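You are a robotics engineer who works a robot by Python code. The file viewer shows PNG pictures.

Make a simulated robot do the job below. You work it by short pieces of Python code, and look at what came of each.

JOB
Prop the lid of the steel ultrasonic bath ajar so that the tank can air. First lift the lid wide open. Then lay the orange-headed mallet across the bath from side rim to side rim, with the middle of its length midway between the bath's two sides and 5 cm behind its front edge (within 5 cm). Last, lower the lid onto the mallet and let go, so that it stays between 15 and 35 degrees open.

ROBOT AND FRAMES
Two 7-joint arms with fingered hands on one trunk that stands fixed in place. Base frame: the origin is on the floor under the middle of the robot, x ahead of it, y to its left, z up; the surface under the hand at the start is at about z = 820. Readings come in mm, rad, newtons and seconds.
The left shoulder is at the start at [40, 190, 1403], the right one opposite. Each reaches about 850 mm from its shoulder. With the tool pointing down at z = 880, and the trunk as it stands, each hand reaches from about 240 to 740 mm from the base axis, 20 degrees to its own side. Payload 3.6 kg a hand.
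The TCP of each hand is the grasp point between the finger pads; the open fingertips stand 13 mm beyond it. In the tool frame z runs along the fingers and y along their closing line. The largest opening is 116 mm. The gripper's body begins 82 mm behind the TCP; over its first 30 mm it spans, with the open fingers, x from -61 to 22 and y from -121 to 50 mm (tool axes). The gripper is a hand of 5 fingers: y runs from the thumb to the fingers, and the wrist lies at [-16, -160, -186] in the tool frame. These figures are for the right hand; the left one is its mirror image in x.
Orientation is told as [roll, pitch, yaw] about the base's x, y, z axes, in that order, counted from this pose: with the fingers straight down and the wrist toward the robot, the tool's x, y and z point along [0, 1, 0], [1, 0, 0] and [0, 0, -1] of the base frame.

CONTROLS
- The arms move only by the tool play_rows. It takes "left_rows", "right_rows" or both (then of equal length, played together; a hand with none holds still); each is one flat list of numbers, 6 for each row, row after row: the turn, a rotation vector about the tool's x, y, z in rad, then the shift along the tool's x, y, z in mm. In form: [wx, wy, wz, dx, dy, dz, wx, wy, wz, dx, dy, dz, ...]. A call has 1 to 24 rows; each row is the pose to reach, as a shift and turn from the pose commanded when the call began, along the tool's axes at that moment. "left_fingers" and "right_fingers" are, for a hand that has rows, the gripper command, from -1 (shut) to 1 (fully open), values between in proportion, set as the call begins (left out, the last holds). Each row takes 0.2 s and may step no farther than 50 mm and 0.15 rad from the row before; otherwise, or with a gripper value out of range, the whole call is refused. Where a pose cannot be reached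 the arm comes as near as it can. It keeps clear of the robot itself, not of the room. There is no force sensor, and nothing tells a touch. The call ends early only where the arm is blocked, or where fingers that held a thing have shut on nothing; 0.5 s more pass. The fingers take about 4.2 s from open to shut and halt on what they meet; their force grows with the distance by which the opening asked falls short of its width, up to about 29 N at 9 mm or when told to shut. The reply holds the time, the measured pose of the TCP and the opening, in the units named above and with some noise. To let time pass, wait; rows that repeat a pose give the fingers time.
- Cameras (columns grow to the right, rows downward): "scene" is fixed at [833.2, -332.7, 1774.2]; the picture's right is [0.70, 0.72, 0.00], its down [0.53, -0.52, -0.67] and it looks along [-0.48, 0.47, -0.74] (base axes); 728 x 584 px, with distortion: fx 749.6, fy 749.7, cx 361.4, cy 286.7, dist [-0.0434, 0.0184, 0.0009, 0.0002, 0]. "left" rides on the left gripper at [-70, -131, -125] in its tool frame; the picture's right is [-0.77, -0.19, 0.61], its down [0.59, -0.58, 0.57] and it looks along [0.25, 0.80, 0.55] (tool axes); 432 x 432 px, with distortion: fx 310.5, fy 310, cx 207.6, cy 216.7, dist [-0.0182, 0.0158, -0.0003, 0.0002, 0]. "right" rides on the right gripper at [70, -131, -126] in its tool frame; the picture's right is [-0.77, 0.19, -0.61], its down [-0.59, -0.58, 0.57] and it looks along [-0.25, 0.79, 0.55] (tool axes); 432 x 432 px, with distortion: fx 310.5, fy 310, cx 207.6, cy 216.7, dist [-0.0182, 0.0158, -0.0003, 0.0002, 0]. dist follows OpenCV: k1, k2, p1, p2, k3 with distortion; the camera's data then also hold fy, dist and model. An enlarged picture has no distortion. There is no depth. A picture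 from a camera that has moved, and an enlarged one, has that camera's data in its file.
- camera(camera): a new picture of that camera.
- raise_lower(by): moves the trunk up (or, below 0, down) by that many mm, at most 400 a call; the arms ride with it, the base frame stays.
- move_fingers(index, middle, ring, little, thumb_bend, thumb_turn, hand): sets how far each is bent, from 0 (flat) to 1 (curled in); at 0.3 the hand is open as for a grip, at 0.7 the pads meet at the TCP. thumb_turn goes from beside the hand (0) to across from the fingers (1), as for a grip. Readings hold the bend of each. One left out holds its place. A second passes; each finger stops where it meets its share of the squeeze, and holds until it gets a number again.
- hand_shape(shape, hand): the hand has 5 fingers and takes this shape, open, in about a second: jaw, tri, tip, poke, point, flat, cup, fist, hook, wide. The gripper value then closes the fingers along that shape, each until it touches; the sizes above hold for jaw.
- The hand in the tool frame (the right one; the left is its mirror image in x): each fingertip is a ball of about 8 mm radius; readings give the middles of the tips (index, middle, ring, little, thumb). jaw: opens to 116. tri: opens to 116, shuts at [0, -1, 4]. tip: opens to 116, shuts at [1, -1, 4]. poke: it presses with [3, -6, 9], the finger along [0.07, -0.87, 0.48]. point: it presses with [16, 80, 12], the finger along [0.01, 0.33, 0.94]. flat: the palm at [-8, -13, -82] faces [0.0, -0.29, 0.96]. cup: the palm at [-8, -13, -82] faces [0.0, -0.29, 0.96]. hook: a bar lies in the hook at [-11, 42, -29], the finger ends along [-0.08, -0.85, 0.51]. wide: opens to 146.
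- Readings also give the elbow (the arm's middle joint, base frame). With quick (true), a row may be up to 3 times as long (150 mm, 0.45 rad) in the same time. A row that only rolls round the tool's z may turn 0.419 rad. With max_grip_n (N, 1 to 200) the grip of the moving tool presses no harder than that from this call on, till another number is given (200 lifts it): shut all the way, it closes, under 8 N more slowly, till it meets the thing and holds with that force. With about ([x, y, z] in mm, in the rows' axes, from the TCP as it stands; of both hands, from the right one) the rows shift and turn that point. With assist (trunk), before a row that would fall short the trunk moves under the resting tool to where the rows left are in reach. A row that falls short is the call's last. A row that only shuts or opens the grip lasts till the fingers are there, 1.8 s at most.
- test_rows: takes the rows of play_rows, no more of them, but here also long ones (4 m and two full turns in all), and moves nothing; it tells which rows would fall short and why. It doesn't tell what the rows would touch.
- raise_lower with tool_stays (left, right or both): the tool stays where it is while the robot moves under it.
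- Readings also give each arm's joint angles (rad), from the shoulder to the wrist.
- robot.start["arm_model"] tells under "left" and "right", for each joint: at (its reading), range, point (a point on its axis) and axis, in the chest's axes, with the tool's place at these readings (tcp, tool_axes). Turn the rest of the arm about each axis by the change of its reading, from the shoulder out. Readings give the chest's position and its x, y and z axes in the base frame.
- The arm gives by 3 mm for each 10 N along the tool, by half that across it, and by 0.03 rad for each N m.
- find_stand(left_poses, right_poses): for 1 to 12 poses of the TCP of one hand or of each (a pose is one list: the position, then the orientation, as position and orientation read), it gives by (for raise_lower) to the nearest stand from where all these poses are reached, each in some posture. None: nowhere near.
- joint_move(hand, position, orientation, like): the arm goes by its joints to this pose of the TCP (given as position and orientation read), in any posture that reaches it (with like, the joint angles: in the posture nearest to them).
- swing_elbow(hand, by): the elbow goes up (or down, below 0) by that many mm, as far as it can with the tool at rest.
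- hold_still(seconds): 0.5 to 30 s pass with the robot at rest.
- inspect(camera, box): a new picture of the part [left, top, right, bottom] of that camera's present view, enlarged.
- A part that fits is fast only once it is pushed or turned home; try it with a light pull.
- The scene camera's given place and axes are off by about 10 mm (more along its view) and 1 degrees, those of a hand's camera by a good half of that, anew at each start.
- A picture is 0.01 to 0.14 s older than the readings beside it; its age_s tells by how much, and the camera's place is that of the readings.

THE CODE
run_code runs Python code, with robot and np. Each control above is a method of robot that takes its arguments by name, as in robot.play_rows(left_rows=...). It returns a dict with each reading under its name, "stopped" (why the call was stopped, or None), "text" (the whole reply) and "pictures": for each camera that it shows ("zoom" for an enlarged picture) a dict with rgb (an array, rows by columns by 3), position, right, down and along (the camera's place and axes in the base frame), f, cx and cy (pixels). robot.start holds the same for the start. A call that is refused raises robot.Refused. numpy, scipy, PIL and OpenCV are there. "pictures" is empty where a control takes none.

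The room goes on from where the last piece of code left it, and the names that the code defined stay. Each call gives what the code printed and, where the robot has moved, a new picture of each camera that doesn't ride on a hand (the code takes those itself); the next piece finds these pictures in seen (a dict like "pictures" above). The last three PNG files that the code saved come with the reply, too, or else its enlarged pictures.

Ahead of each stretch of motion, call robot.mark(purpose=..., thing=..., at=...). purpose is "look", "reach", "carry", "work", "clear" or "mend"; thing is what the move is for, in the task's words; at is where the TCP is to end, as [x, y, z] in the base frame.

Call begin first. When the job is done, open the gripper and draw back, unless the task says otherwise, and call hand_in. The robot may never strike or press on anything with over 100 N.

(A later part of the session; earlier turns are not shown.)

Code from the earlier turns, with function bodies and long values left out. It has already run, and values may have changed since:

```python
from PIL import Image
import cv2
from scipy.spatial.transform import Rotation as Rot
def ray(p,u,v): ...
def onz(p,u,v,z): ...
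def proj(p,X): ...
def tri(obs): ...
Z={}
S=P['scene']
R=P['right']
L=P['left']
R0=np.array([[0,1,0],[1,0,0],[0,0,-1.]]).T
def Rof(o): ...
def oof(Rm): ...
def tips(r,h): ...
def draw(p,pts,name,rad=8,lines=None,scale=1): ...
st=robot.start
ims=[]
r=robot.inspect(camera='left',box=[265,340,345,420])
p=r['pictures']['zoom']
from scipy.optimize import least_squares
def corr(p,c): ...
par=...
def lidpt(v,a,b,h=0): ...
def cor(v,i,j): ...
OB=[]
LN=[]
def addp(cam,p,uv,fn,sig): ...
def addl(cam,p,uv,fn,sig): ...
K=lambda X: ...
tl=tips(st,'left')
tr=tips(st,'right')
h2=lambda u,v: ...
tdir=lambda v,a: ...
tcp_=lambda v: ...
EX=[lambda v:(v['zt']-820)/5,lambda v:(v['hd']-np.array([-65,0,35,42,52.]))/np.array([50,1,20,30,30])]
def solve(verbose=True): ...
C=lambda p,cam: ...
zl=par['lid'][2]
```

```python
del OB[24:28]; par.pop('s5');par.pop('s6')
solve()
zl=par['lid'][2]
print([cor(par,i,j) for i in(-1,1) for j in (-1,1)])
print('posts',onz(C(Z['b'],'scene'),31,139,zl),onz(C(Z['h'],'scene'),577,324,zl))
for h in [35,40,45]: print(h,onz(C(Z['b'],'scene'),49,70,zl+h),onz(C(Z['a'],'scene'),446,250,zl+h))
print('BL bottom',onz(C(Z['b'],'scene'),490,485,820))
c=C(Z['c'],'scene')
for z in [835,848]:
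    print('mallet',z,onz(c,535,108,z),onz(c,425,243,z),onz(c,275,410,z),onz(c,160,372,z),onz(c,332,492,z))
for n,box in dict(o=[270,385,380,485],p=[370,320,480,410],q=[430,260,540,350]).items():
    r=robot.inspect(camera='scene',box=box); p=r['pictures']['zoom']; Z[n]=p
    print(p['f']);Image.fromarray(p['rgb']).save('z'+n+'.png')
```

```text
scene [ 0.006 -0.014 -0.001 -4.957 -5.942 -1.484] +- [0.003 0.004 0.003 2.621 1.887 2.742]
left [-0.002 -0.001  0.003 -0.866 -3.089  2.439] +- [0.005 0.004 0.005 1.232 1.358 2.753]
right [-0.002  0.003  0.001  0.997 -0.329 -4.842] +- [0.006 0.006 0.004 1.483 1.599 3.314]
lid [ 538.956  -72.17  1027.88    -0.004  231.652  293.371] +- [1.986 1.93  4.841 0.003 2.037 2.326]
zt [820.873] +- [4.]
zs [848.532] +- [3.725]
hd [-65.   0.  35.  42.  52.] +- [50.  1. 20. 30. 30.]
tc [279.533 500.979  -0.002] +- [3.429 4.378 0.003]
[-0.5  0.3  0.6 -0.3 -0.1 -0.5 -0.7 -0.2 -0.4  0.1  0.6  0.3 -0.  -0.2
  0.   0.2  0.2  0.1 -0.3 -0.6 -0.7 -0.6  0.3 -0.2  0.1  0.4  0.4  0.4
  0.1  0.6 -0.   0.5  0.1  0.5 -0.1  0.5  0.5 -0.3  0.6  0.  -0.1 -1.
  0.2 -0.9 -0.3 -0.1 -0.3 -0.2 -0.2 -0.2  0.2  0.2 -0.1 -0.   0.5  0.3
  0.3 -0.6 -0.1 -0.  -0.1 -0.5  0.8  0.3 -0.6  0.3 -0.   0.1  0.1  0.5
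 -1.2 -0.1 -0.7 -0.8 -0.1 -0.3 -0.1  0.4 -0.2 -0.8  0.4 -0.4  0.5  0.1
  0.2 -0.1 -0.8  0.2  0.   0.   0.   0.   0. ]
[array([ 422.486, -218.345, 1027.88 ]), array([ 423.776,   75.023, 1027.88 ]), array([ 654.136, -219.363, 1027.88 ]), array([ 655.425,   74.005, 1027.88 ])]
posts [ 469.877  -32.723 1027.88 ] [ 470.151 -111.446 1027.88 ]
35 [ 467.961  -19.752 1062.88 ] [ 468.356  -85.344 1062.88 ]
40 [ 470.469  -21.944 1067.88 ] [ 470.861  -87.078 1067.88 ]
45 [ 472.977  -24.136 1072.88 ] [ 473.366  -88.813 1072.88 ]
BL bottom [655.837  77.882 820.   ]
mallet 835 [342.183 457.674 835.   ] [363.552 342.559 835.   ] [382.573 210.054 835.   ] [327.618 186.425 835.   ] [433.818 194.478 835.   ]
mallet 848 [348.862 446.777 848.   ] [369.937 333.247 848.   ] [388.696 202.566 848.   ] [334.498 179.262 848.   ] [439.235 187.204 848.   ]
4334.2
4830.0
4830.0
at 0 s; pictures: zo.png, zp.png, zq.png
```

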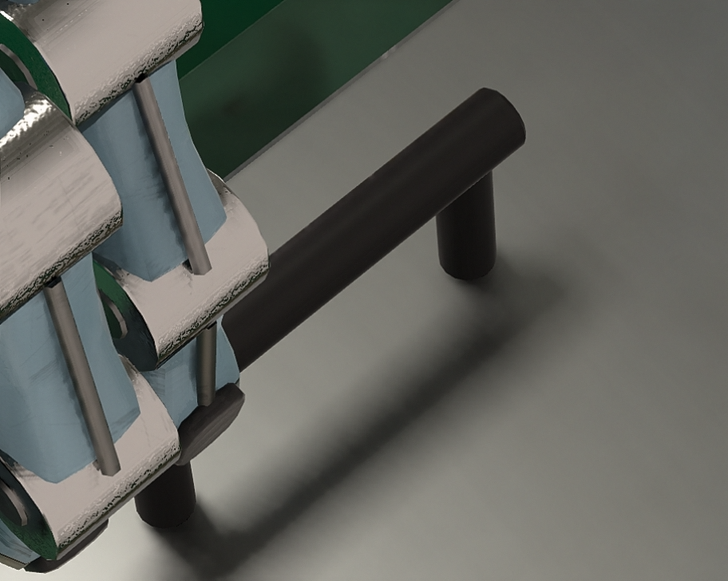

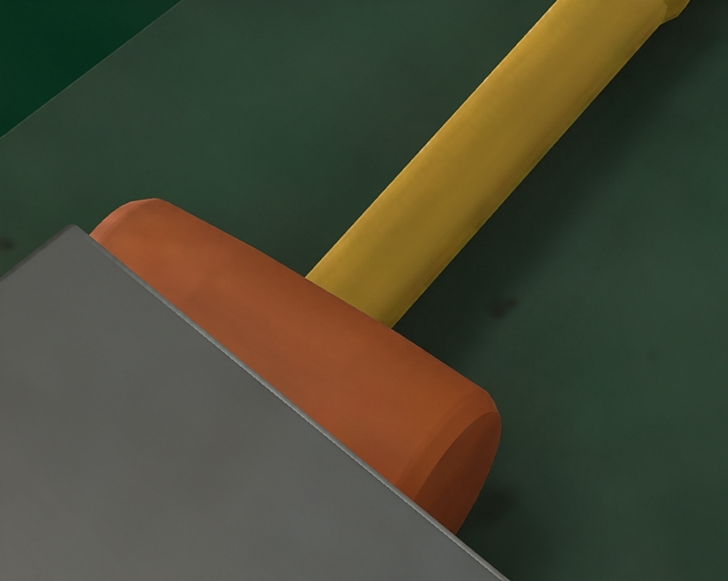

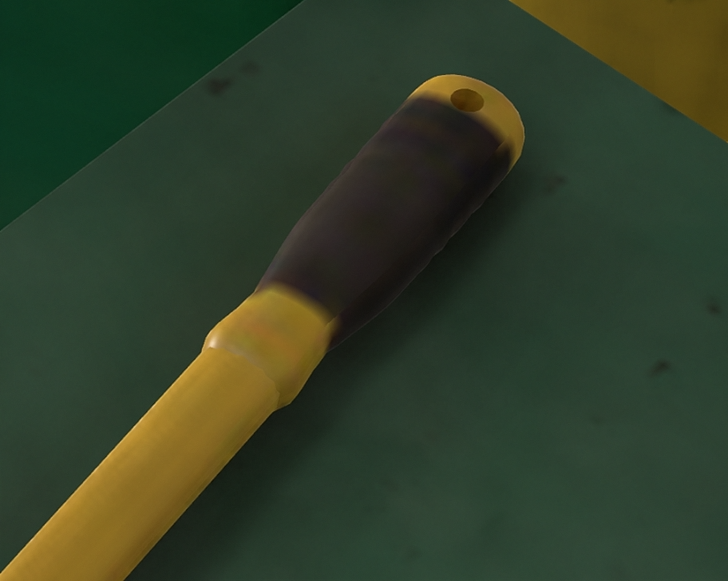

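```python
AM=robot.start['arm_model']
def fk(h,q,r=None):
    r=r or st
    m=AM[h];Rm=np.eye(3);t=np.zeros(3);pts=[]
    for i in range(7):
        p=np.array(m['point'][i]);a=np.array(m['axis'][i]);a=a/np.linalg.norm(a)
        pts.append(Rm@p+t)
        Ri=Rot.from_rotvec(a*(q[i]-m['at'][i])).as_matrix()
        t=Rm@(p-Ri@p)+t;Rm=Rm@Ri
    Cx=np.array(r['chest axes']).T;cp=np.array(r['chest position'])
    return cp+Cx@(Rm@np.array(m['tcp'])+t),Cx@Rm@np.array(m['tool_axes']).T,np.array(pts)@Cx.T+cp
def ik(h,pos,Rm,q0,r=None,w=2):
    rg=np.array(AM[h]['range'])
    def f(q):
        p,Rr,_=fk(h,q,r);return np.r_[p-pos,300*Rot.from_matrix(Rr@Rm.T).as_rotvec(),w*(q-q0)]
    s=least_squares(f,np.clip(q0,rg[:,0]+.03,rg[:,1]-.03),bounds=(rg[:,0]+.02,rg[:,1]-.02))
    return s.x,np.linalg.norm(s.fun[:6])
print(fk('right',st['right_joint angles']))
H=np.array([655,-72,1025.]);B0=np.array([470,-72,1067.])
def bar(th): return H+Rot.from_rotvec([0,np.radians(th),0]).apply(B0-H)
for p0 in [-30,-45,-60]:
    q=np.array(st['right_joint angles'])
    for th in [0,20,40,60,80,90,100]:
        Rm=Rof([0,np.radians(p0+th),0]);q,e=ik('right',bar(th)+[0,8,0],Rm,q)
        print(p0,th,bar(th).round(),q,round(e,1),fk('right',q)[2][[3,5]].round().tolist())
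```

```text
(array([ 559.086, -213.047, 1381.744]), array([[ 0.002,  1.   ,  0.001],
       [ 1.   , -0.002, -0.   ],
       [-0.   ,  0.001, -1.   ]]), array([[  23.051, -123.808, 1395.212],
       [  41.848, -188.012, 1407.343],
       [  96.073, -264.276, 1408.7  ],
       [ 243.051, -427.54 , 1426.369],
       [ 308.367, -375.782, 1475.339],
       [ 398.797, -228.922, 1568.016],
       [ 439.692, -228.948, 1531.27 ]]))
-30 0 [ 470.  -72. 1067.] [ 0.549  0.726 -1.325  2.135 -0.691 -1.461  1.612] 0.1 [[192.0, -363.0, 1189.0], [238.0, -80.0, 1148.0]]
-30 20 [ 496.  -72. 1128.] [ 0.79   0.777 -1.053  2.248  0.072 -1.573  1.379] 0.0 [[251.0, -363.0, 1250.0], [305.0, -80.0, 1283.0]]
-30 40 [ 540.  -72. 1176.] [ 1.016  0.715 -0.807  1.928  0.678 -1.638  1.115] 0.0 [[300.0, -332.0, 1302.0], [415.0, -80.0, 1387.0]]
-30 60 [ 599.  -72. 1206.] [ 1.277  0.527 -0.724  1.232  0.963 -1.706  0.742] 0.0 [[343.0, -257.0, 1356.0], [553.0, -80.0, 1448.0]]
-30 80 [ 664.  -72. 1214.] [ 1.643  0.251 -1.012  0.193  1.326 -1.588  0.265] 52.5 [[352.0, -136.0, 1437.0], [637.0, -91.0, 1457.0]]
-30 90 [ 697.  -72. 1210.] [ 1.65   0.275 -1.306  0.194  1.649 -1.595  0.266] 109.9 [[353.0, -142.0, 1433.0], [639.0, -102.0, 1449.0]]
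-30 100 [ 728.  -72. 1200.] [ 1.636  0.286 -1.423  0.194  1.793 -1.618  0.267] 166.1 [[354.0, -147.0, 1426.0], [641.0, -111.0, 1436.0]]
-45 0 [ 470.  -72. 1067.] [ 0.636  0.686 -1.577  1.962 -0.996 -1.596  1.869] 0.1 [[211.0, -349.0, 1193.0], [225.0, -80.0, 1086.0]]
-45 20 [ 496.  -72. 1128.] [ 0.848  0.815 -1.356  2.256 -0.317 -1.579  1.631] 0.0 [[255.0, -367.0, 1262.0], [272.0, -80.0, 1229.0]]
-45 40 [ 540.  -72. 1176.] [ 1.069  0.849 -1.074  2.114  0.427 -1.503  1.402] 0.0 [[292.0, -360.0, 1328.0], [365.0, -80.0, 1348.0]]
-45 60 [ 599.  -72. 1206.] [ 1.251  0.712 -0.918  1.584  0.911 -1.507  1.004] 0.0 [[328.0, -309.0, 1364.0], [492.0, -80.0, 1428.0]]
-45 80 [ 664.  -72. 1214.] [ 1.633  0.232 -0.84   0.211  1.094 -1.461  0.275] 3.6 [[352.0, -133.0, 1437.0], [635.0, -81.0, 1459.0]]
-45 90 [ 697.  -72. 1210.] [ 1.645  0.257 -1.14   0.193  1.428 -1.465  0.266] 61.0 [[352.0, -137.0, 1435.0], [638.0, -93.0, 1452.0]]
-45 100 [ 728.  -72. 1200.] [ 1.642  0.273 -1.36   0.194  1.675 -1.476  0.262] 117.3 [[353.0, -142.0, 1429.0], [640.0, -102.0, 1441.0]]
-60 0 [ 470.  -72. 1067.] [ 0.742  0.572 -1.815  1.708 -1.15  -1.827  2.08 ] 0.1 [[238.0, -313.0, 1193.0], [229.0, -80.0, 1022.0]]
-60 20 [ 496.  -72. 1128.] [ 0.935  0.769 -1.659  2.155 -0.656 -1.7    1.864] 0.0 [[271.0, -351.0, 1267.0], [253.0, -80.0, 1168.0]]
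-60 40 [ 540.  -72. 1176.] [ 1.158  0.893 -1.391  2.204  0.063 -1.503  1.704] 0.0 [[295.0, -363.0, 1348.0], [326.0, -80.0, 1296.0]]
-60 60 [ 599.  -72. 1206.] [ 1.322  0.863 -1.193  1.838  0.712 -1.319  1.337] 0.0 [[315.0, -342.0, 1394.0], [439.0, -80.0, 1393.0]]
-60 80 [ 664.  -72. 1214.] [ 1.45   0.585 -1.061  1.072  1.115 -1.358  0.763] 0.1 [[349.0, -254.0, 1406.0], [577.0, -80.0, 1444.0]]
-60 90 [ 697.  -72. 1210.] [ 1.639  0.238 -1.062  0.196  1.288 -1.32   0.281] 12.0 [[352.0, -132.0, 1433.0], [636.0, -83.0, 1450.0]]
-60 100 [ 728.  -72. 1200.] [ 1.637  0.257 -1.275  0.194  1.533 -1.333  0.27 ] 68.3 [[353.0, -138.0, 1428.0], [639.0, -94.0, 1440.0]]
at 0 s; pictures: none, as the robot has not moved
```

```python
def pose(p,o): return [float(a) for a in list(p)+list(o)]
for th,rel in [(0,-45),(0,-55),(80,-45),(85,-55),(90,-45),(90,-55),(90,-65),(95,-55),(100,-45),(100,-55),(100,-65),(105,-55)]:
    r=robot.find_stand(right_poses=[pose(bar(th)+[0,8,0],[0,np.radians(th+rel),0])])
    print(th,rel,r['text'])
print(robot.find_stand(left_poses=[pose([383,235,845],[0,0,.15])])['text'])
print(robot.find_stand(left_poses=[pose([473,-140,1050],[0,0,0])])['text'])
# thumb joints of the open left hand, in the tool frame
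Rl=Rof(st['left_orientation']);pl=np.array(st['left_position'])
for nm,a,b in [('thumb IP cap',(80,173),(459,741)),('thumb MCP cap',(133,90),(376,608)),('index DIP',(520,402),(388,382)),('index PIP',(517,270),(332,335))]:
    X,e=tri([(C(Z['g'],'scene'),*a),(C(L,'left'),*h2(*b))]);print(nm,Rl.T@(X-pl),e)
```

```text
0 -45 by: 0.0
0 -55 by: 0.0
80 -45 by: None
85 -55 by: None
90 -45 by: None
90 -55 by: None
90 -65 by: None
95 -55 by: None
100 -45 by: None
100 -55 by: None
100 -65 by: None
105 -55 by: None
by: 0.0
by: 0.0
thumb IP cap [-10.403 -65.319 -16.985] [np.float64(0.4216617613647568), np.float64(0.42166176136466804)]
thumb MCP cap [-16.633 -51.687 -47.962] [np.float64(0.2716216407722343), np.float64(0.2716216407725017)]
index DIP [-17.741  65.739 -17.209] [np.float64(0.02919149739006862), np.float64(0.02919149739005478)]
index PIP [-18.995  55.854 -48.956] [np.float64(0.31814562984701383), np.float64(0.3181456298466759)]
at 0 s; pictures: scene
```

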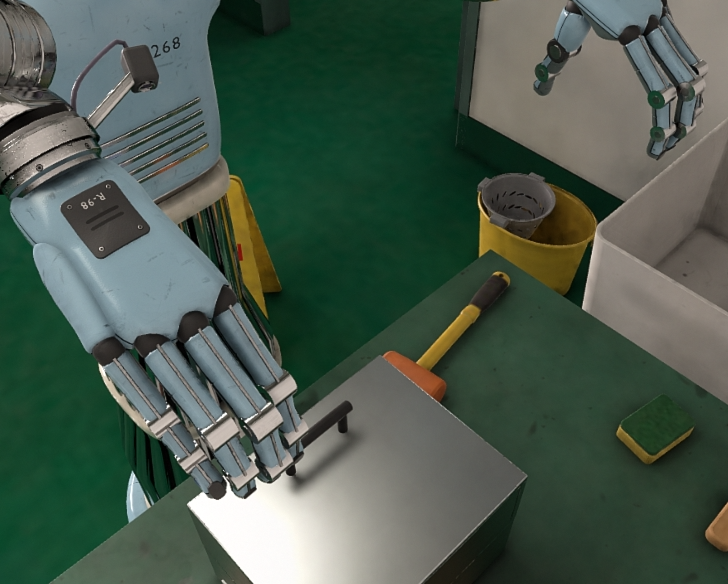

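```python
from scipy.spatial.transform import Slerp, RotationSpline
from scipy.interpolate import CubicSpline, PchipInterpolator
CMD={h:(np.array(st[h+'_position'],float),Rof(st[h+'_orientation'])) for h in ['left','right']}
def rows(h,poses):
    p0,Q0=CMD[h];o=[];pp,Qp=p0,Q0;mx=[0,0]
    for p,Q in poses:
        o+=list(Rot.from_matrix(Q0.T@Q).as_rotvec())+list(Q0.T@(np.array(p)-p0))
        mx=[max(mx[0],np.linalg.norm(p-pp)),max(mx[1],Rot.from_matrix(Qp.T@Q).magnitude())];pp,Qp=p,Q
    print(h,'max step',np.round(mx,3))
    return [float(a) for a in o]
def ease(n,a=.3):
    t=np.linspace(0,1,2001);v=np.minimum(1,np.minimum(t,1-t)/a);s=np.cumsum(v);s/=s[-1]
    return np.interp(np.arange(1,n+1)/n,t,s)
def bez(ctrl,Q0,Q1,n,a=.3):
    from math import comb
    c=np.array(ctrl,float);k=len(c)-1;u=np.linspace(0,1,400)
    Pp=sum(comb(k,i)*(u**i*(1-u)**(k-i))[:,None]*c[i] for i in range(k+1))
    d=np.r_[0,np.cumsum(np.linalg.norm(np.diff(Pp,axis=0),axis=1))]+1e-9*u;d/=d[-1]
    sl=Slerp([0,1],Rot.from_matrix([Q0,Q1]))
    return [(np.array([np.interp(s,d,Pp[:,j]) for j in range(3)]),sl(min(s,1)).as_matrix()) for s in ease(n,a)]
def path(h,via,p,Q,n,a=.3): return bez([CMD[h][0]]+list(via)+[p],CMD[h][1],Q,n,a)
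def show(r):
    print('t',r.get('time'),'stopped',r['stopped'])
    for h in ['left','right']:
        p=np.array(r[h+'_position']);Q=Rof(r[h+'_orientation'])
        print(h,p,r[h+'_orientation'],'err',(p-CMD[h][0]).round(1),Rot.from_matrix(Q@CMD[h][1].T).as_rotvec().round(3),'w',r[h+'_width'],r[h+'_bend'],'\n   q',r[h+'_joint angles'],'elbow',r[h+'_elbow'],'\n   tips',r[h+'_fingertips'])
def play(left=None,right=None,**kw):
    global last
    if left: kw['left_rows']=rows('left',left)
    if right: kw['right_rows']=rows('right',right)
    r=robot.play_rows(**kw);last=r
    if left: CMD['left']=left[-1]
    if right: CMD['right']=right[-1]
    show(r)
    if r['stopped']: print(r['text'])
    return r
def test(left=None,right=None):
    kw={}
    if left: kw['left_rows']=rows('left',left)
    if right: kw['right_rows']=rows('right',right)
    print(robot.test_rows(**kw)['text'])
gw=lambda w:2*w/116-1
def QR(pitch,phi=13): return Rof([np.radians(phi),np.radians(pitch),0])
print('wrist rel',QR(-50)@[-16,-160,-186])
def rpose(th,rho,depth=6):
    Q=QR(th-rho);zz=Rof([0,np.radians(th-rho),0])[:,2]
    return (bar(th)+[0,10,0]+depth*zz,Q)
preR=(np.array([436,-62,1122.]),QR(-40))
preL=(np.array([380,232,935.]),Rof([0,0,.165]))
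test(right=[preR]+[rpose(t,r_) for t,r_ in [(0,50),(10,50),(20,50),(30,50),(40,50),(50,50),(60,52),(70,56),(80,62),(85,66),(90,70),(93,73),(95,75),(98,78),(100,80)]])
test(left=[preL,(np.array([380,232,840.]),Rof([0,0,.165])),(np.array([390,232,1090.]),Rof([0,0,.1])),(np.array([473,-148,1100.]),Rof([0,0,0])),(np.array([473,-148,1045.]),Rof([0,0,0]))])
```

```text
wrist rel [-238.921  -57.431   -8.386]
right max step [325.138   0.733]
every row is in reach
right fingertips at the last pose, as now bent (base frame): [[786.0, -50.0, 1169.0], [785.0, -69.0, 1165.0], [785.0, -87.0, 1165.0], [791.0, -108.0, 1180.0], [661.0, -60.0, 1213.0]]
left max step [466.654   0.165]
every row is in reach
left fingertips at the last pose, as now bent (base frame): [[539.0, -157.0, 1042.0], [539.0, -138.0, 1042.0], [539.0, -120.0, 1046.0], [539.0, -104.0, 1066.0], [406.0, -148.0, 1043.0]]
at 0 s; pictures: scene
```

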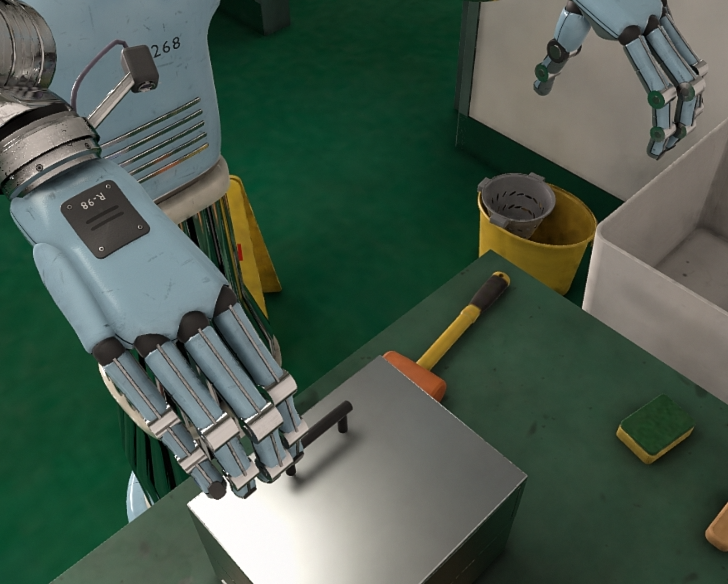

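```python
robot.mark(purpose='reach',thing='lid of the steel ultrasonic bath',at=[474,-62,1063])
r=play(right=path('right',[[470,-100,1240]],*preR,12),right_fingers=gw(56))
def snap(c,name=None,box=None,scale=2,pts=[],lines=None,rad=8):
    if box: p=robot.inspect(camera=c,box=box)['pictures']['zoom']
    else: p=robot.camera(camera=c)['pictures'][c]
    if name: draw(C(p,c),pts,name+'.png',scale=scale,lines=lines,rad=rad); Z[name]=p
    return p
def lidlines(th=0):
    Rr=Rot.from_rotvec([0,np.radians(th),0]);f=lambda X:H+Rr.apply(X-H)
    c=[f(cor(par,*ij)) for ij in [(-1,-1),(-1,1),(1,1),(1,-1)]]
    return [(c[i],c[(i+1)%4]) for i in range(4)]+[(f(B0+[0,50,0]),f(B0-[0,50,0]))]+[(f(B0+[0,s,0]),f(np.r_[B0[0],B0[1]+s,par['lid'][2]])) for s in(-39.4,39.4)]
r1=r
snap('right','r1',pts=tips(r,'right'),lines=lidlines());snap('scene','s1',box=[180,300,400,500],scale=1,pts=tips(r,'right'),lines=lidlines());
```

```text
right max step [38.941  0.087]
t 2.6 stopped None
left [ 547.4  241.2 1370.6] [0.002, 0.001, 0.0] err [0.  0.1 0.1] [0. 0. 0.] w 116.0 [0.3, 0.3, 0.3, 0.3, 0.3, 0.98] 
   q [0.991, 1.073, -0.237, 1.944, 0.984, -1.703, 0.695] elbow [247.5, 424.7, 1366.4] 
   tips [[-8.2, 66.2, 4.6], [10.4, 66.2, 5.4], [27.6, 66.1, -0.4], [44.5, 66.2, -19.8], [0.1, -67.1, 4.3]]
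right [ 482.8 -115.5 1242.6] [0.12, -0.4, 0.021] err [ 46.8 -53.5 120.6] [-0.095  0.297 -0.035] w 56.8 [0.51, 0.51, 0.51, 0.51, 0.5, 1.0] 
   q [0.269, 0.218, -0.169, 2.51, 0.003, -1.492, 0.391] elbow [136.2, -249.6, 1103.3] 
   tips [[8.8, 35.3, 5.2], [-10.2, 36.4, 4.1], [-27.2, 37.0, -0.1], [-44.0, 39.4, -16.1], [-0.4, -36.2, 4.6]]
at 3 s; pictures: scene, r1.png, s1.png
```

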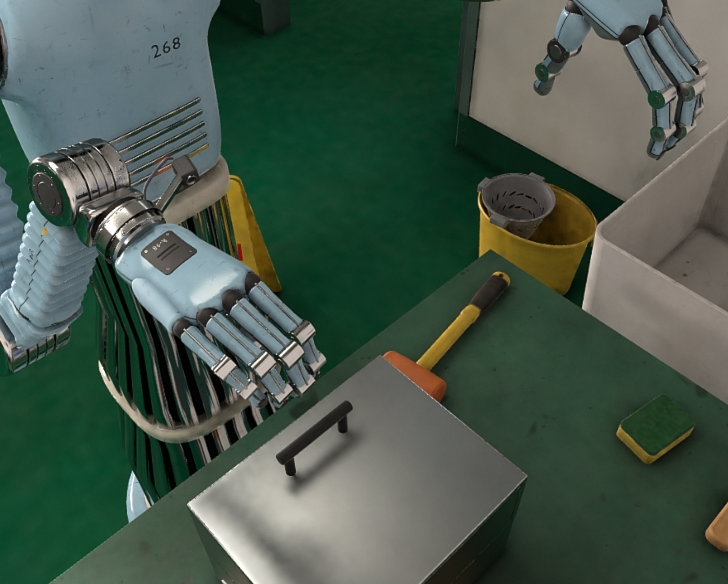

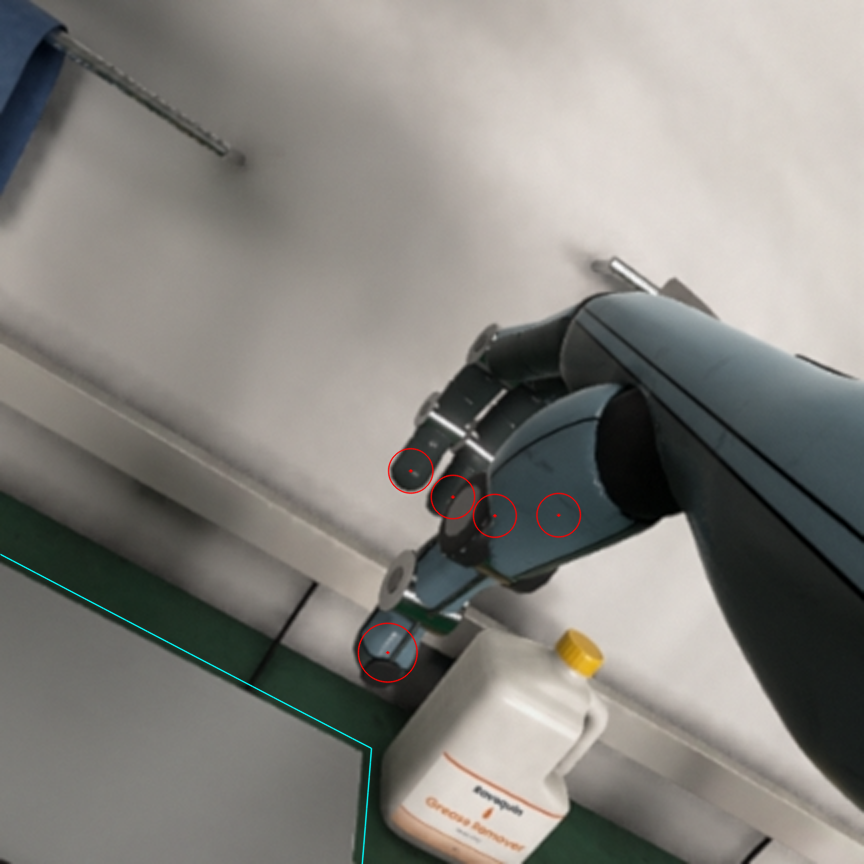

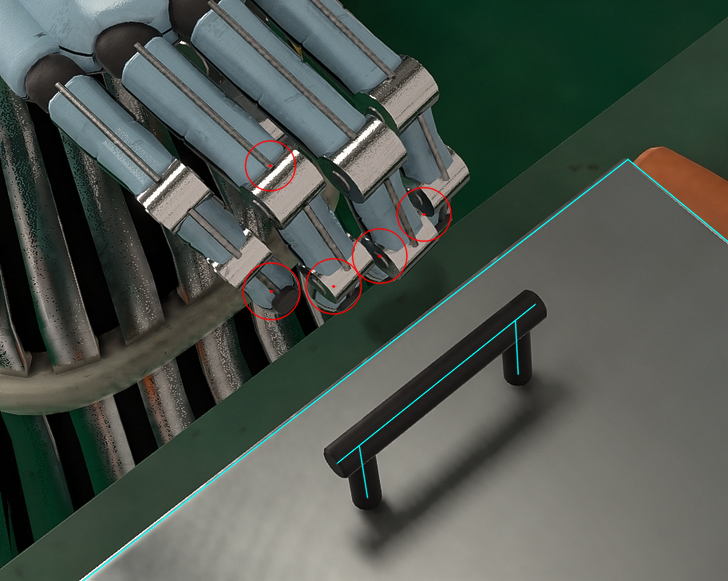

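```python
print(r1['text'])
pp=bez([np.array(st['right_position']),[470,-100,1240],preR[0]],Rof(st['right_orientation']),preR[1],12)
for p,Q in pp[5:]: print(p,oof(Q),p+Q@[-16,-160,-186])
print(robot.test_rows(right_rows=[0.]*6)['text']);print(tips(r1,'right'))
```

```text
time: 2.6
left_position: [547.4, 241.2, 1370.6]
left_orientation: [0.002, 0.001, 0.0]
left_width: 116.0
left_shape: jaw
left_bend: [0.3, 0.3, 0.3, 0.3, 0.3, 0.98]
left_fingertips: [[-8.2, 66.2, 4.6], [10.4, 66.2, 5.4], [27.6, 66.1, -0.4], [44.5, 66.2, -19.8], [0.1, -67.1, 4.3]]
left_joint angles: [0.991, 1.073, -0.237, 1.944, 0.984, -1.703, 0.695]
left_elbow: [247.5, 424.7, 1366.4]
right_position: [482.8, -115.5, 1242.6]
right_orientation: [0.12, -0.4, 0.021]
right_width: 56.8
right_shape: jaw
right_bend: [0.51, 0.51, 0.51, 0.51, 0.5, 1.0]
right_fingertips: [[8.8, 35.3, 5.2], [-10.2, 36.4, 4.1], [-27.2, 37.0, -0.1], [-44.0, 39.4, -16.1], [-0.4, -36.2, 4.6]]
right_joint angles: [0.269, 0.218, -0.169, 2.51, 0.003, -1.492, 0.391]
right_elbow: [136.2, -249.6, 1103.3]
right hand out of reach, approached as far as the arm can: row 7 (row 7: joint 4 at its end (1 is at the shoulder); short by 16.0 mm and 0.035 rad)
right joints allow a turn about the tool's z of: [0.698, -4.363]
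trunk travel left (down, up): [-587.0, 175.0]
chest position: [3.5, 0.8, 1394.9]
chest axes: [[1.0, -0.0001, -0.0096], [0.0001, 1.0, 0.0001], [0.0096, -0.0001, 1.0]]
[ 491.018 -127.939 1260.525] [ 0.106 -0.349  0.021] [ 278.76  -168.008 1377.969]
[ 476.25  -109.722 1229.439] [ 0.132 -0.432  0.02 ] [ 255.46  -154.651 1327.852]
[ 462.346  -92.821 1197.233] [ 0.16  -0.516  0.017] [ 234.676 -142.181 1275.858]
[ 450.139  -78.273 1165.513] [ 0.187 -0.595  0.012] [ 217.512 -131.414 1224.782]
[ 441.974  -68.774 1141.586] [ 0.209 -0.652  0.006] [ 206.718 -124.398 1186.445]
[ 437.439  -63.615 1126.922] [ 0.222 -0.687  0.002] [ 201.012 -120.61  1163.059]
[ 436.  -62. 1122.] [ 0.227 -0.698 -0.   ] [ 199.252 -119.431 1155.229]
every row is in reach
right fingertips at the last pose, as now bent (base frame): [[516.0, -106.0, 1251.0], [517.0, -124.0, 1250.0], [518.0, -142.0, 1253.0], [515.0, -161.0, 1266.0], [451.0, -116.0, 1223.0]]
[[ 516.71  -105.427 1252.562]
 [ 518.582 -124.386 1251.901]
 [ 518.668 -141.769 1254.101]
 [ 515.867 -160.426 1267.814]
 [ 451.258 -116.009 1224.253]]
at 3 s; pictures: scene
```

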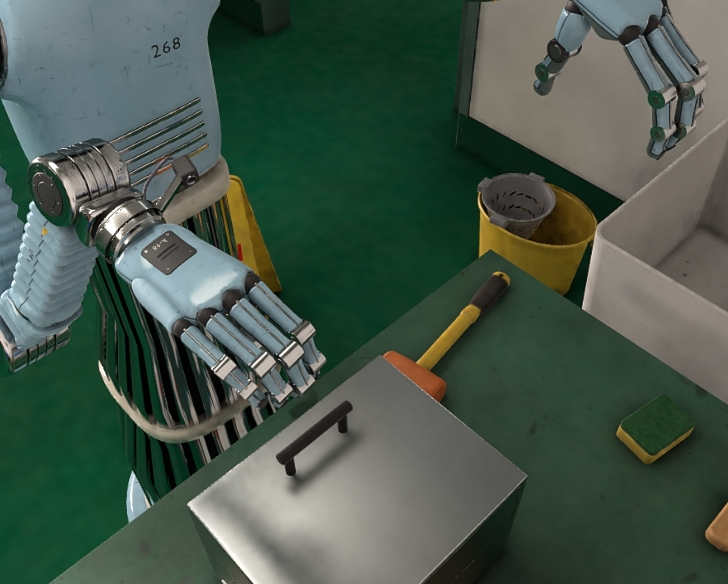

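```python
CMD['right']=(np.array(r1['right_position']),Rof(r1['right_orientation']))
snap('right','r1z',box=[100,322,210,432],lines=None)
snap('scene','s1z',box=[230,330,340,420],scale=1,pts=tips(r1,'right'))
snap('scene','s1h',box=[265,390,375,485],scale=1)
preR=(np.array([445,-62,1108.]),QR(-40))
test(right=path('right',[[470,-85,1170]],*preR,7))
```

```text
right max step [30.601  0.064]
every row is in reach
right fingertips at the last pose, as now bent (base frame): [[472.0, -52.0, 1127.0], [475.0, -71.0, 1125.0], [476.0, -88.0, 1126.0], [470.0, -109.0, 1136.0], [419.0, -61.0, 1080.0]]
at 3 s; pictures: scene, r1z.png, s1z.png, s1h.png
```

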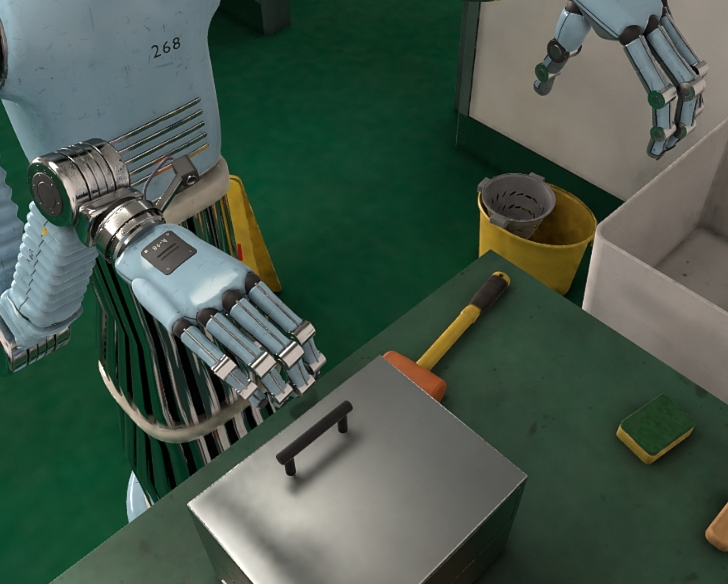

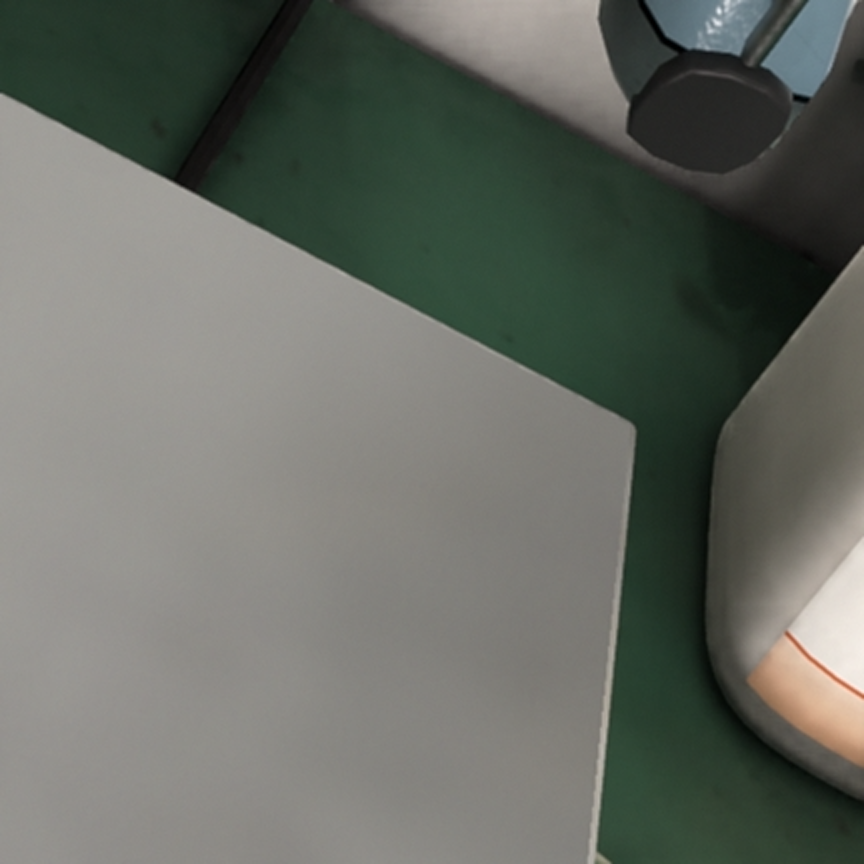

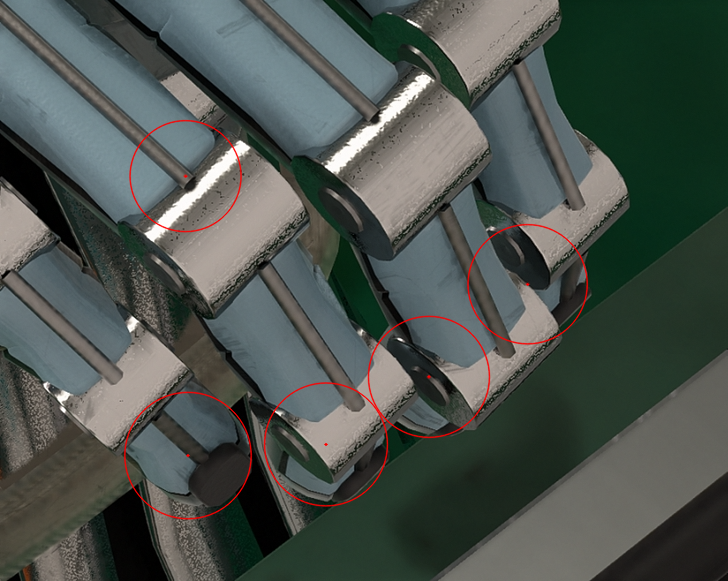

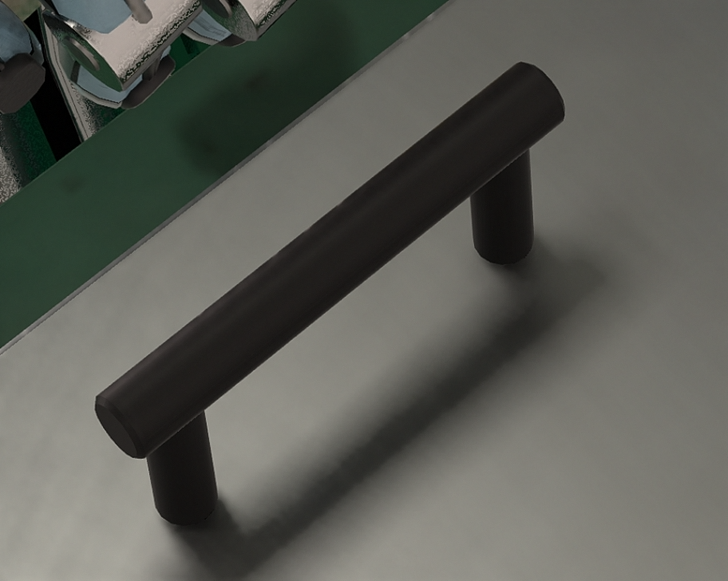

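```python
addp('right',Z['r1z'],h2(637,427),lambda v:cor(v,1,-1),.7)
addl('right',Z['r1z'],h2(0,93),lambda v:(cor(v,1,1),cor(v,1,-1)),.7);addl('right',Z['r1z'],h2(595,863),lambda v:(cor(v,-1,-1),cor(v,1,-1)),.7)
t1=tips(r1,'right')
addp('scene',Z['s1z'],(188,453),K(t1[3]),1.2);addp('scene',Z['s1z'],(324,442),K(t1[2]),1.2)
hp=lambda v,s,h:lidpt(v,v['hd'][0],v['hd'][1]+s,h)
addp('scene',Z['s1h'],(119,426),lambda v:hp(v,-v['hd'][4],v['hd'][2]),.5);addp('scene',Z['s1h'],(543,91),lambda v:hp(v,v['hd'][4],v['hd'][2]),.5)
addp('scene',Z['s1h'],(186,497),lambda v:hp(v,-v['hd'][3],0),.5);addp('scene',Z['s1h'],(503,238),lambda v:hp(v,v['hd'][3],0),.5)
solve()
B0=hp(par,0,par['hd'][2]);H=lidpt(par,par['lid'][4]/2,0,-3);print(B0,H)
preR=(B0+[-25,10,41.],QR(-40))
robot.mark(purpose='reach',thing='lid of the steel ultrasonic bath',at=[float(a) for a in rpose(0,50)[0]])
r2=r=play(right=path('right',[[470,-85,1170]],*preR,7))
snap('right','r2',pts=tips(r,'right'),lines=lidlines());snap('scene','s2',box=[220,340,380,500],scale=1,pts=tips(r,'right'),lines=lidlines());
```

```text
scene [ 0.004 -0.014 -0.003 -4.955 -7.037 -2.647] +- [0.003 0.004 0.002 2.324 1.768 2.207]
left [-0.001 -0.002  0.003 -0.703 -2.829  2.918] +- [0.005 0.004 0.005 1.178 1.331 2.7  ]
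right [ -0.008  -0.004   0.      2.439  -2.104 -11.322] +- [0.005 0.004 0.003 1.313 1.56  2.511]
lid [ 535.763  -68.526 1016.152   -0.003  235.503  298.242] +- [1.409 1.189 1.567 0.003 1.177 1.192]
zt [820.481] +- [3.958]
zs [848.248] +- [3.693]
hd [-70.482   0.063  39.497  39.995  51.342] +- [0.579 0.46  0.986 0.398 0.418]
tc [280.376 500.663  -0.001] +- [3.142 4.134 0.003]
[-0.5  0.3  0.4 -0.  -0.2 -0.7 -0.7 -0.4 -0.4 -0.   0.6  0.1  0.  -0.2
  0.   0.2  0.2  0.1 -0.3 -0.4 -0.4 -0.1  0.4  0.  -0.1  0.5  0.5 -1.
  0.1  0.6 -0.1  0.5  0.   0.6 -0.1  0.5  0.5 -0.3  0.5  0.  -0.1 -1.1
  0.2 -0.9 -0.4  0.  -0.3 -0.2 -0.2 -0.4  0.3  0.4 -0.   0.1  0.   0.2
  0.3 -1.   0.9 -0.1 -0.1 -0.2  0.1 -0.2  0.2  0.3 -0.3 -0.3 -0.1 -0.2
  0.2  0.2 -0.4  0.   0.3 -1.3  0.6  0.5 -0.5  0.4 -0.1  0.1  0.2  0.1
  0.2  0.3 -1.2 -0.2 -0.7 -1.  -0.2 -0.2 -0.3  0.4 -0.2 -0.7  0.5 -1.1
 -0.6  0.1  0.6 -0.5 -1.9  0.1 -0.1  0.1  0.2 -0.1 -0. ]
[ 465.282  -68.269 1055.65 ] [ 653.514  -68.852 1013.152]
right max step [33.207  0.064]
t 4.6 stopped None
left [ 547.3  241.4 1370.6] [0.002, 0.001, 0.0] err [-0.1  0.3  0.1] [0. 0. 0.] w 116.0 [0.3, 0.3, 0.3, 0.3, 0.3, 0.98] 
   q [0.988, 1.073, -0.237, 1.946, 0.984, -1.702, 0.696] elbow [244.1, 421.3, 1366.2] 
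   tips [[-8.2, 66.2, 4.6], [10.4, 66.2, 5.4], [27.6, 66.1, -0.4], [44.5, 66.2, -19.8], [0.1, -67.1, 4.3]]
right [ 439.6  -60.2 1096.3] [0.227, -0.694, -0.003] err [-0.7 -1.9 -0.3] [ 0.     0.004 -0.003] w 56.9 [0.51, 0.51, 0.51, 0.51, 0.5, 1.0] 
   q [-0.353, 0.122, -0.443, 2.166, -0.712, -0.318, 0.84] elbow [-68.0, -214.4, 1095.1] 
   tips [[9.0, 35.7, 5.3], [-10.2, 36.4, 4.1], [-27.2, 37.0, -0.1], [-44.0, 39.4, -16.1], [-0.4, -36.2, 4.6]]
at 5 s; pictures: scene, r2.png, s2.png
```

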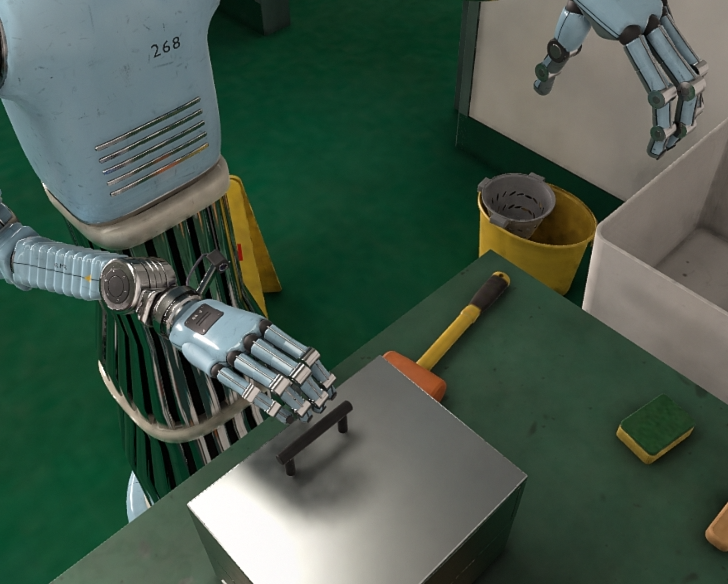

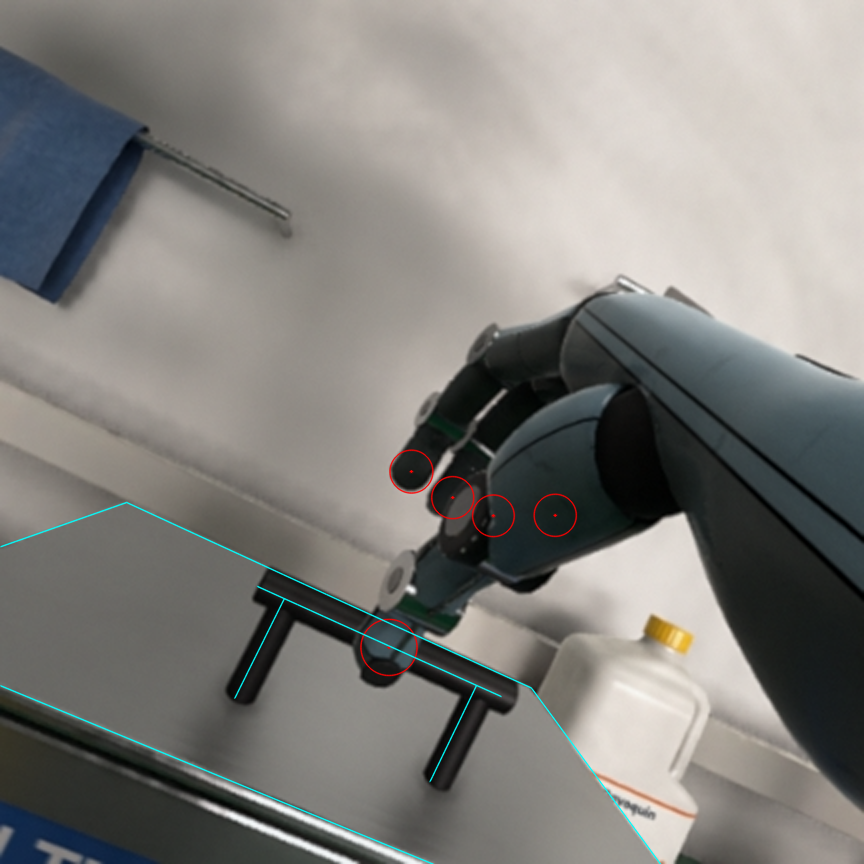

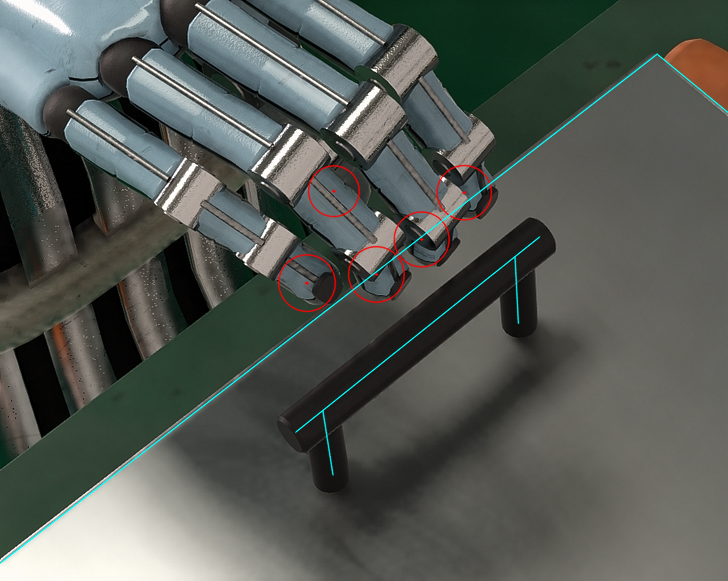

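```python
snap('right','r2a',box=[40,230,180,370]);snap('right','r2b',box=[190,292,330,432]);snap('right','r2c',box=[0,322,110,432]);
```

```text
at 5 s; pictures: r2a.png, r2b.png, r2c.png
```

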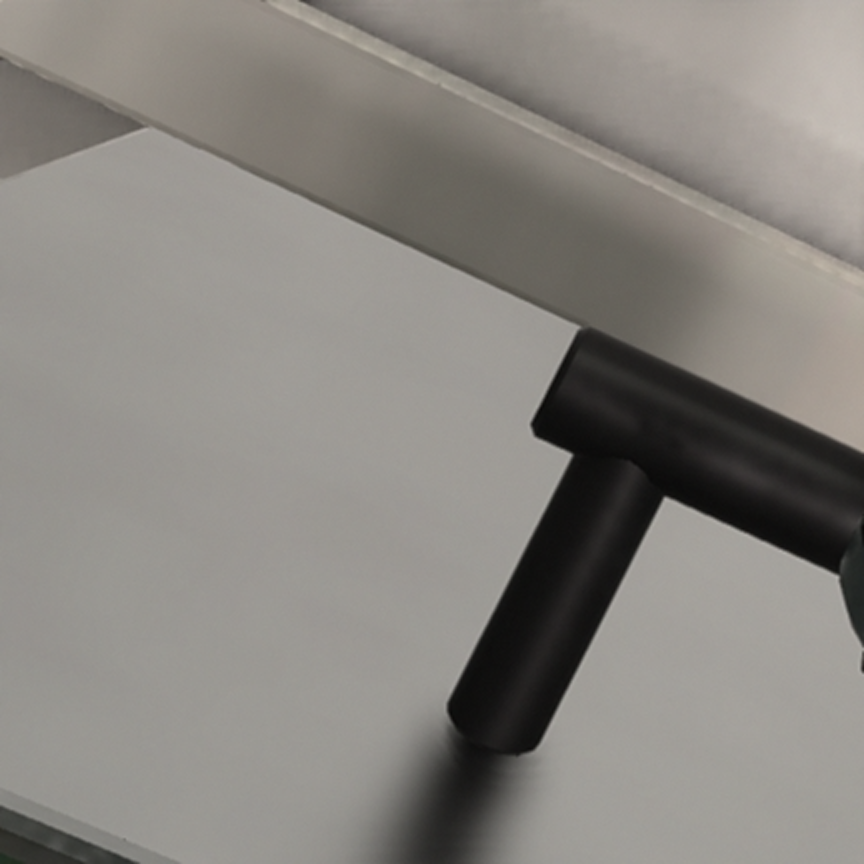

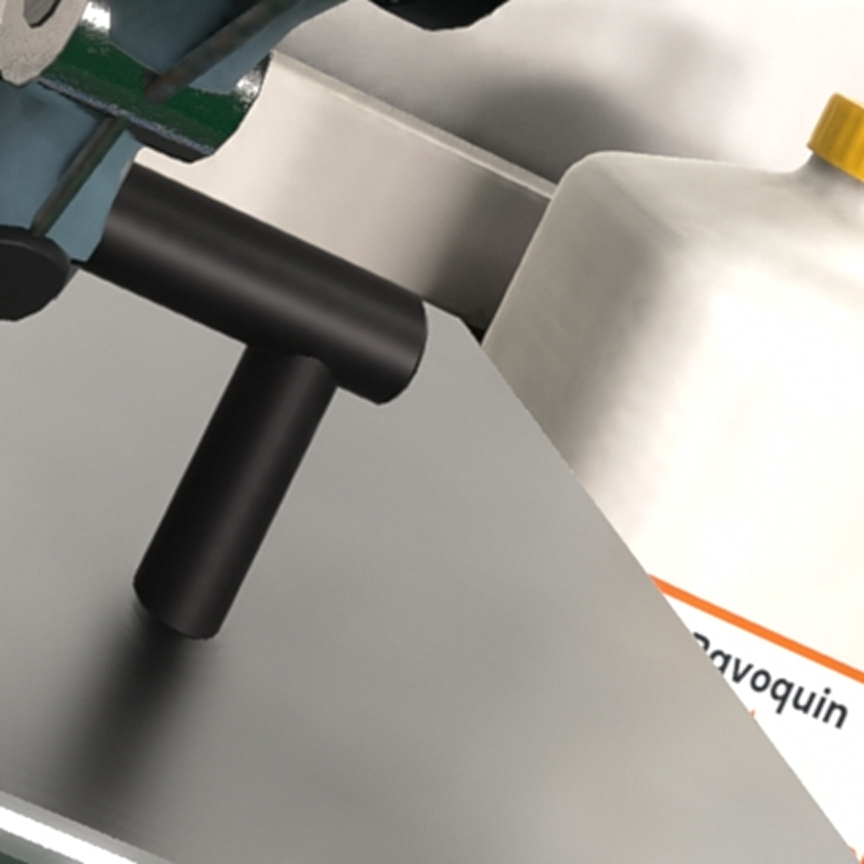

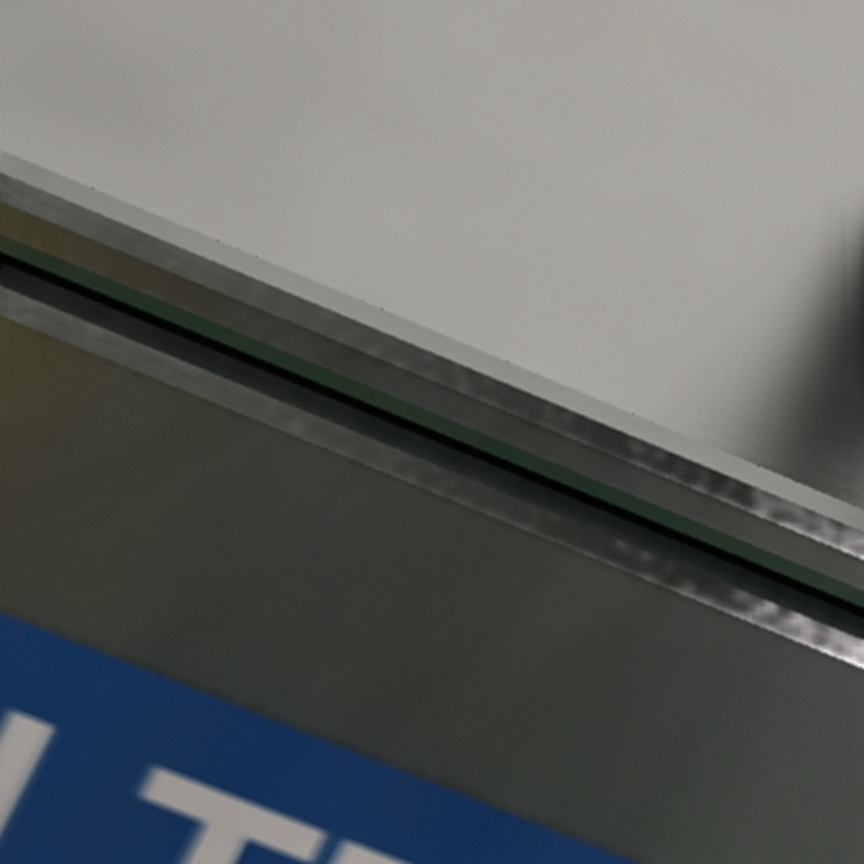

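```python
addp('right',Z['r2a'],h2(148,126),lambda v:cor(v,1,1),1);addp('right',Z['r2b'],h2(459,316),lambda v:cor(v,1,-1),1)
addl('right',Z['r2b'],h2(860,863),lambda v:(cor(v,-1,-1),cor(v,1,-1)),1)
addl('right',Z['r2c'],h2(0,172),lambda v:(cor(v,-1,-1),cor(v,-1,1)),.7);addl('right',Z['r2c'],h2(863,530),lambda v:(cor(v,-1,-1),cor(v,-1,1)),.7)
addp('right',Z['r2a'],h2(555,378),lambda v:hp(v,v['hd'][4],v['hd'][2]),.5);addp('right',Z['r2b'],h2(402,349),lambda v:hp(v,-v['hd'][4],v['hd'][2]),.7)
addp('right',Z['r2a'],h2(492,727),lambda v:hp(v,v['hd'][3],0),.5);addp('right',Z['r2b'],h2(177,606),lambda v:hp(v,-v['hd'][3],0),.5)
t2=tips(r2,'right')
addp('scene',Z['s2'],(309,283),K(t2[3]),1.2);addp('scene',Z['s2'],(379,274),K(t2[2]),1.2)
solve()
B0=hp(par,0,par['hd'][2]);H=lidpt(par,par['lid'][4]/2,0,-5);print(B0,H)
def onx(p,u,v,x):
    o,r=ray(p,u,v); return o+r*(x-o[0])/r[0]
xf=cor(par,-1,0)[0]
for v_ in [152,172,200,235,258,290,315]: print(v_,onx(C(Z['r2c'],'right'),*h2(0,v_),xf))
print('bar dia',onx(C(Z['r2a'],'right'),*h2(760,406),B0[0])-onx(C(Z['r2a'],'right'),*h2(710,516),B0[0]))
g=rpose(0,50);print(g[0],g[0]+np.array(r2['right_fingertips'])@g[1].T)
app=path('right',[g[0]+[-15,0,12]],*g,5)
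for p,Q in app: print((p+np.array(r2['right_fingertips'])[[1,4]]@Q.T-B0)[:,[0,2]].round().tolist())
test(right=app+[rpose(t,50) for t in range(5,60,5)])
```

```text
scene [ 0.003 -0.018 -0.002 -2.473 -7.798 -4.268] +- [0.002 0.003 0.002 1.84  1.576 1.812]
left [-0.002  0.001  0.    -1.235 -3.068  2.421] +- [0.005 0.004 0.005 1.116 1.317 2.669]
right [ -0.008   0.     -0.003   0.941  -2.504 -11.35 ] +- [0.003 0.003 0.002 0.999 1.04  1.663]
lid [ 535.365  -69.966 1016.9     -0.001  236.354  297.881] +- [0.979 0.757 0.865 0.003 0.922 0.908]
zt [820.233] +- [3.932]
zs [848.114] +- [3.672]
hd [-70.117  -0.186  40.056  40.036  51.434] +- [0.483 0.44  0.517 0.309 0.333]
tc [278.532 498.076  -0.   ] +- [2.833 3.782 0.003]
[-0.3  0.4  0.5  0.  -0.3 -0.7 -0.9 -0.4 -0.5 -0.1  0.5  0.1 -0.  -0.1
 -0.   0.2  0.2  0.  -0.3 -0.5 -0.2  0.1  0.6  0.3  0.   0.8  0.9 -0.9
  0.2  0.5 -0.   0.5  0.   0.6 -0.1  0.5  0.4 -0.3  0.5  0.  -0.  -1.1
  0.2 -0.9 -0.4  0.  -0.4 -0.2 -0.8 -0.9  0.4 -0.2  0.1  0.1 -0.4 -0.
  0.4 -1.1  1.  -0.3  0.3 -0.2  0.5 -0.2 -0.3  0.6 -0.4 -0.5 -0.   0.5
  0.3  0.6 -0.2  0.2  1.   0.   0.1  0.1 -0.5 -0.3 -0.8  0.8 -0.9  0.9
  0.3 -0.3  0.2 -0.2 -0.5 -0.4  0.5 -1.2  0.6  0.5 -0.4  0.3 -0.2  0.2
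  0.2 -0.1  0.9  1.   0.9  1.1  0.3 -1.5 -0.2 -0.4 -1.1 -0.4 -0.3  0.1
  0.  -0.3 -0.8  0.4 -1.2  0.  -0.4  0.2 -0.6 -1.9  0.  -0.1 -0.2  0.3
 -0.1 -0. ]
[ 465.247  -70.078 1056.956] [ 653.542  -70.09  1011.9  ]
152 [ 417.188   31.692 1017.495]
172 [ 417.188   31.083 1016.256]
200 [ 417.188   30.23  1014.52 ]
235 [ 417.188   29.164 1012.35 ]
258 [ 417.188   28.463 1010.924]
290 [ 417.188   27.488 1008.939]
315 [ 417.188   26.726 1007.388]
bar dia [ 0.     0.511 14.068]
[ 469.844  -60.078 1053.099] [[ 495.196  -50.116 1078.429]
 [ 498.059  -69.094 1076.941]
 [ 498.239  -86.603 1077.573]
 [ 490.734 -106.572 1087.003]
 [ 450.077  -59.433 1022.43 ]]
[[9.0, 54.0], [-47.0, 8.0]]
[[14.0, 43.0], [-39.0, -5.0]]
[[21.0, 32.0], [-30.0, -19.0]]
[[29.0, 23.0], [-19.0, -31.0]]
[[33.0, 20.0], [-15.0, -35.0]]
right max step [16.424  0.087]
every row is in reach
right fingertips at the last pose, as now bent (base frame): [[616.0, -50.0, 1179.0], [616.0, -69.0, 1175.0], [617.0, -86.0, 1175.0], [620.0, -107.0, 1187.0], [545.0, -59.0, 1183.0]]
at 5 s; pictures: scene
```

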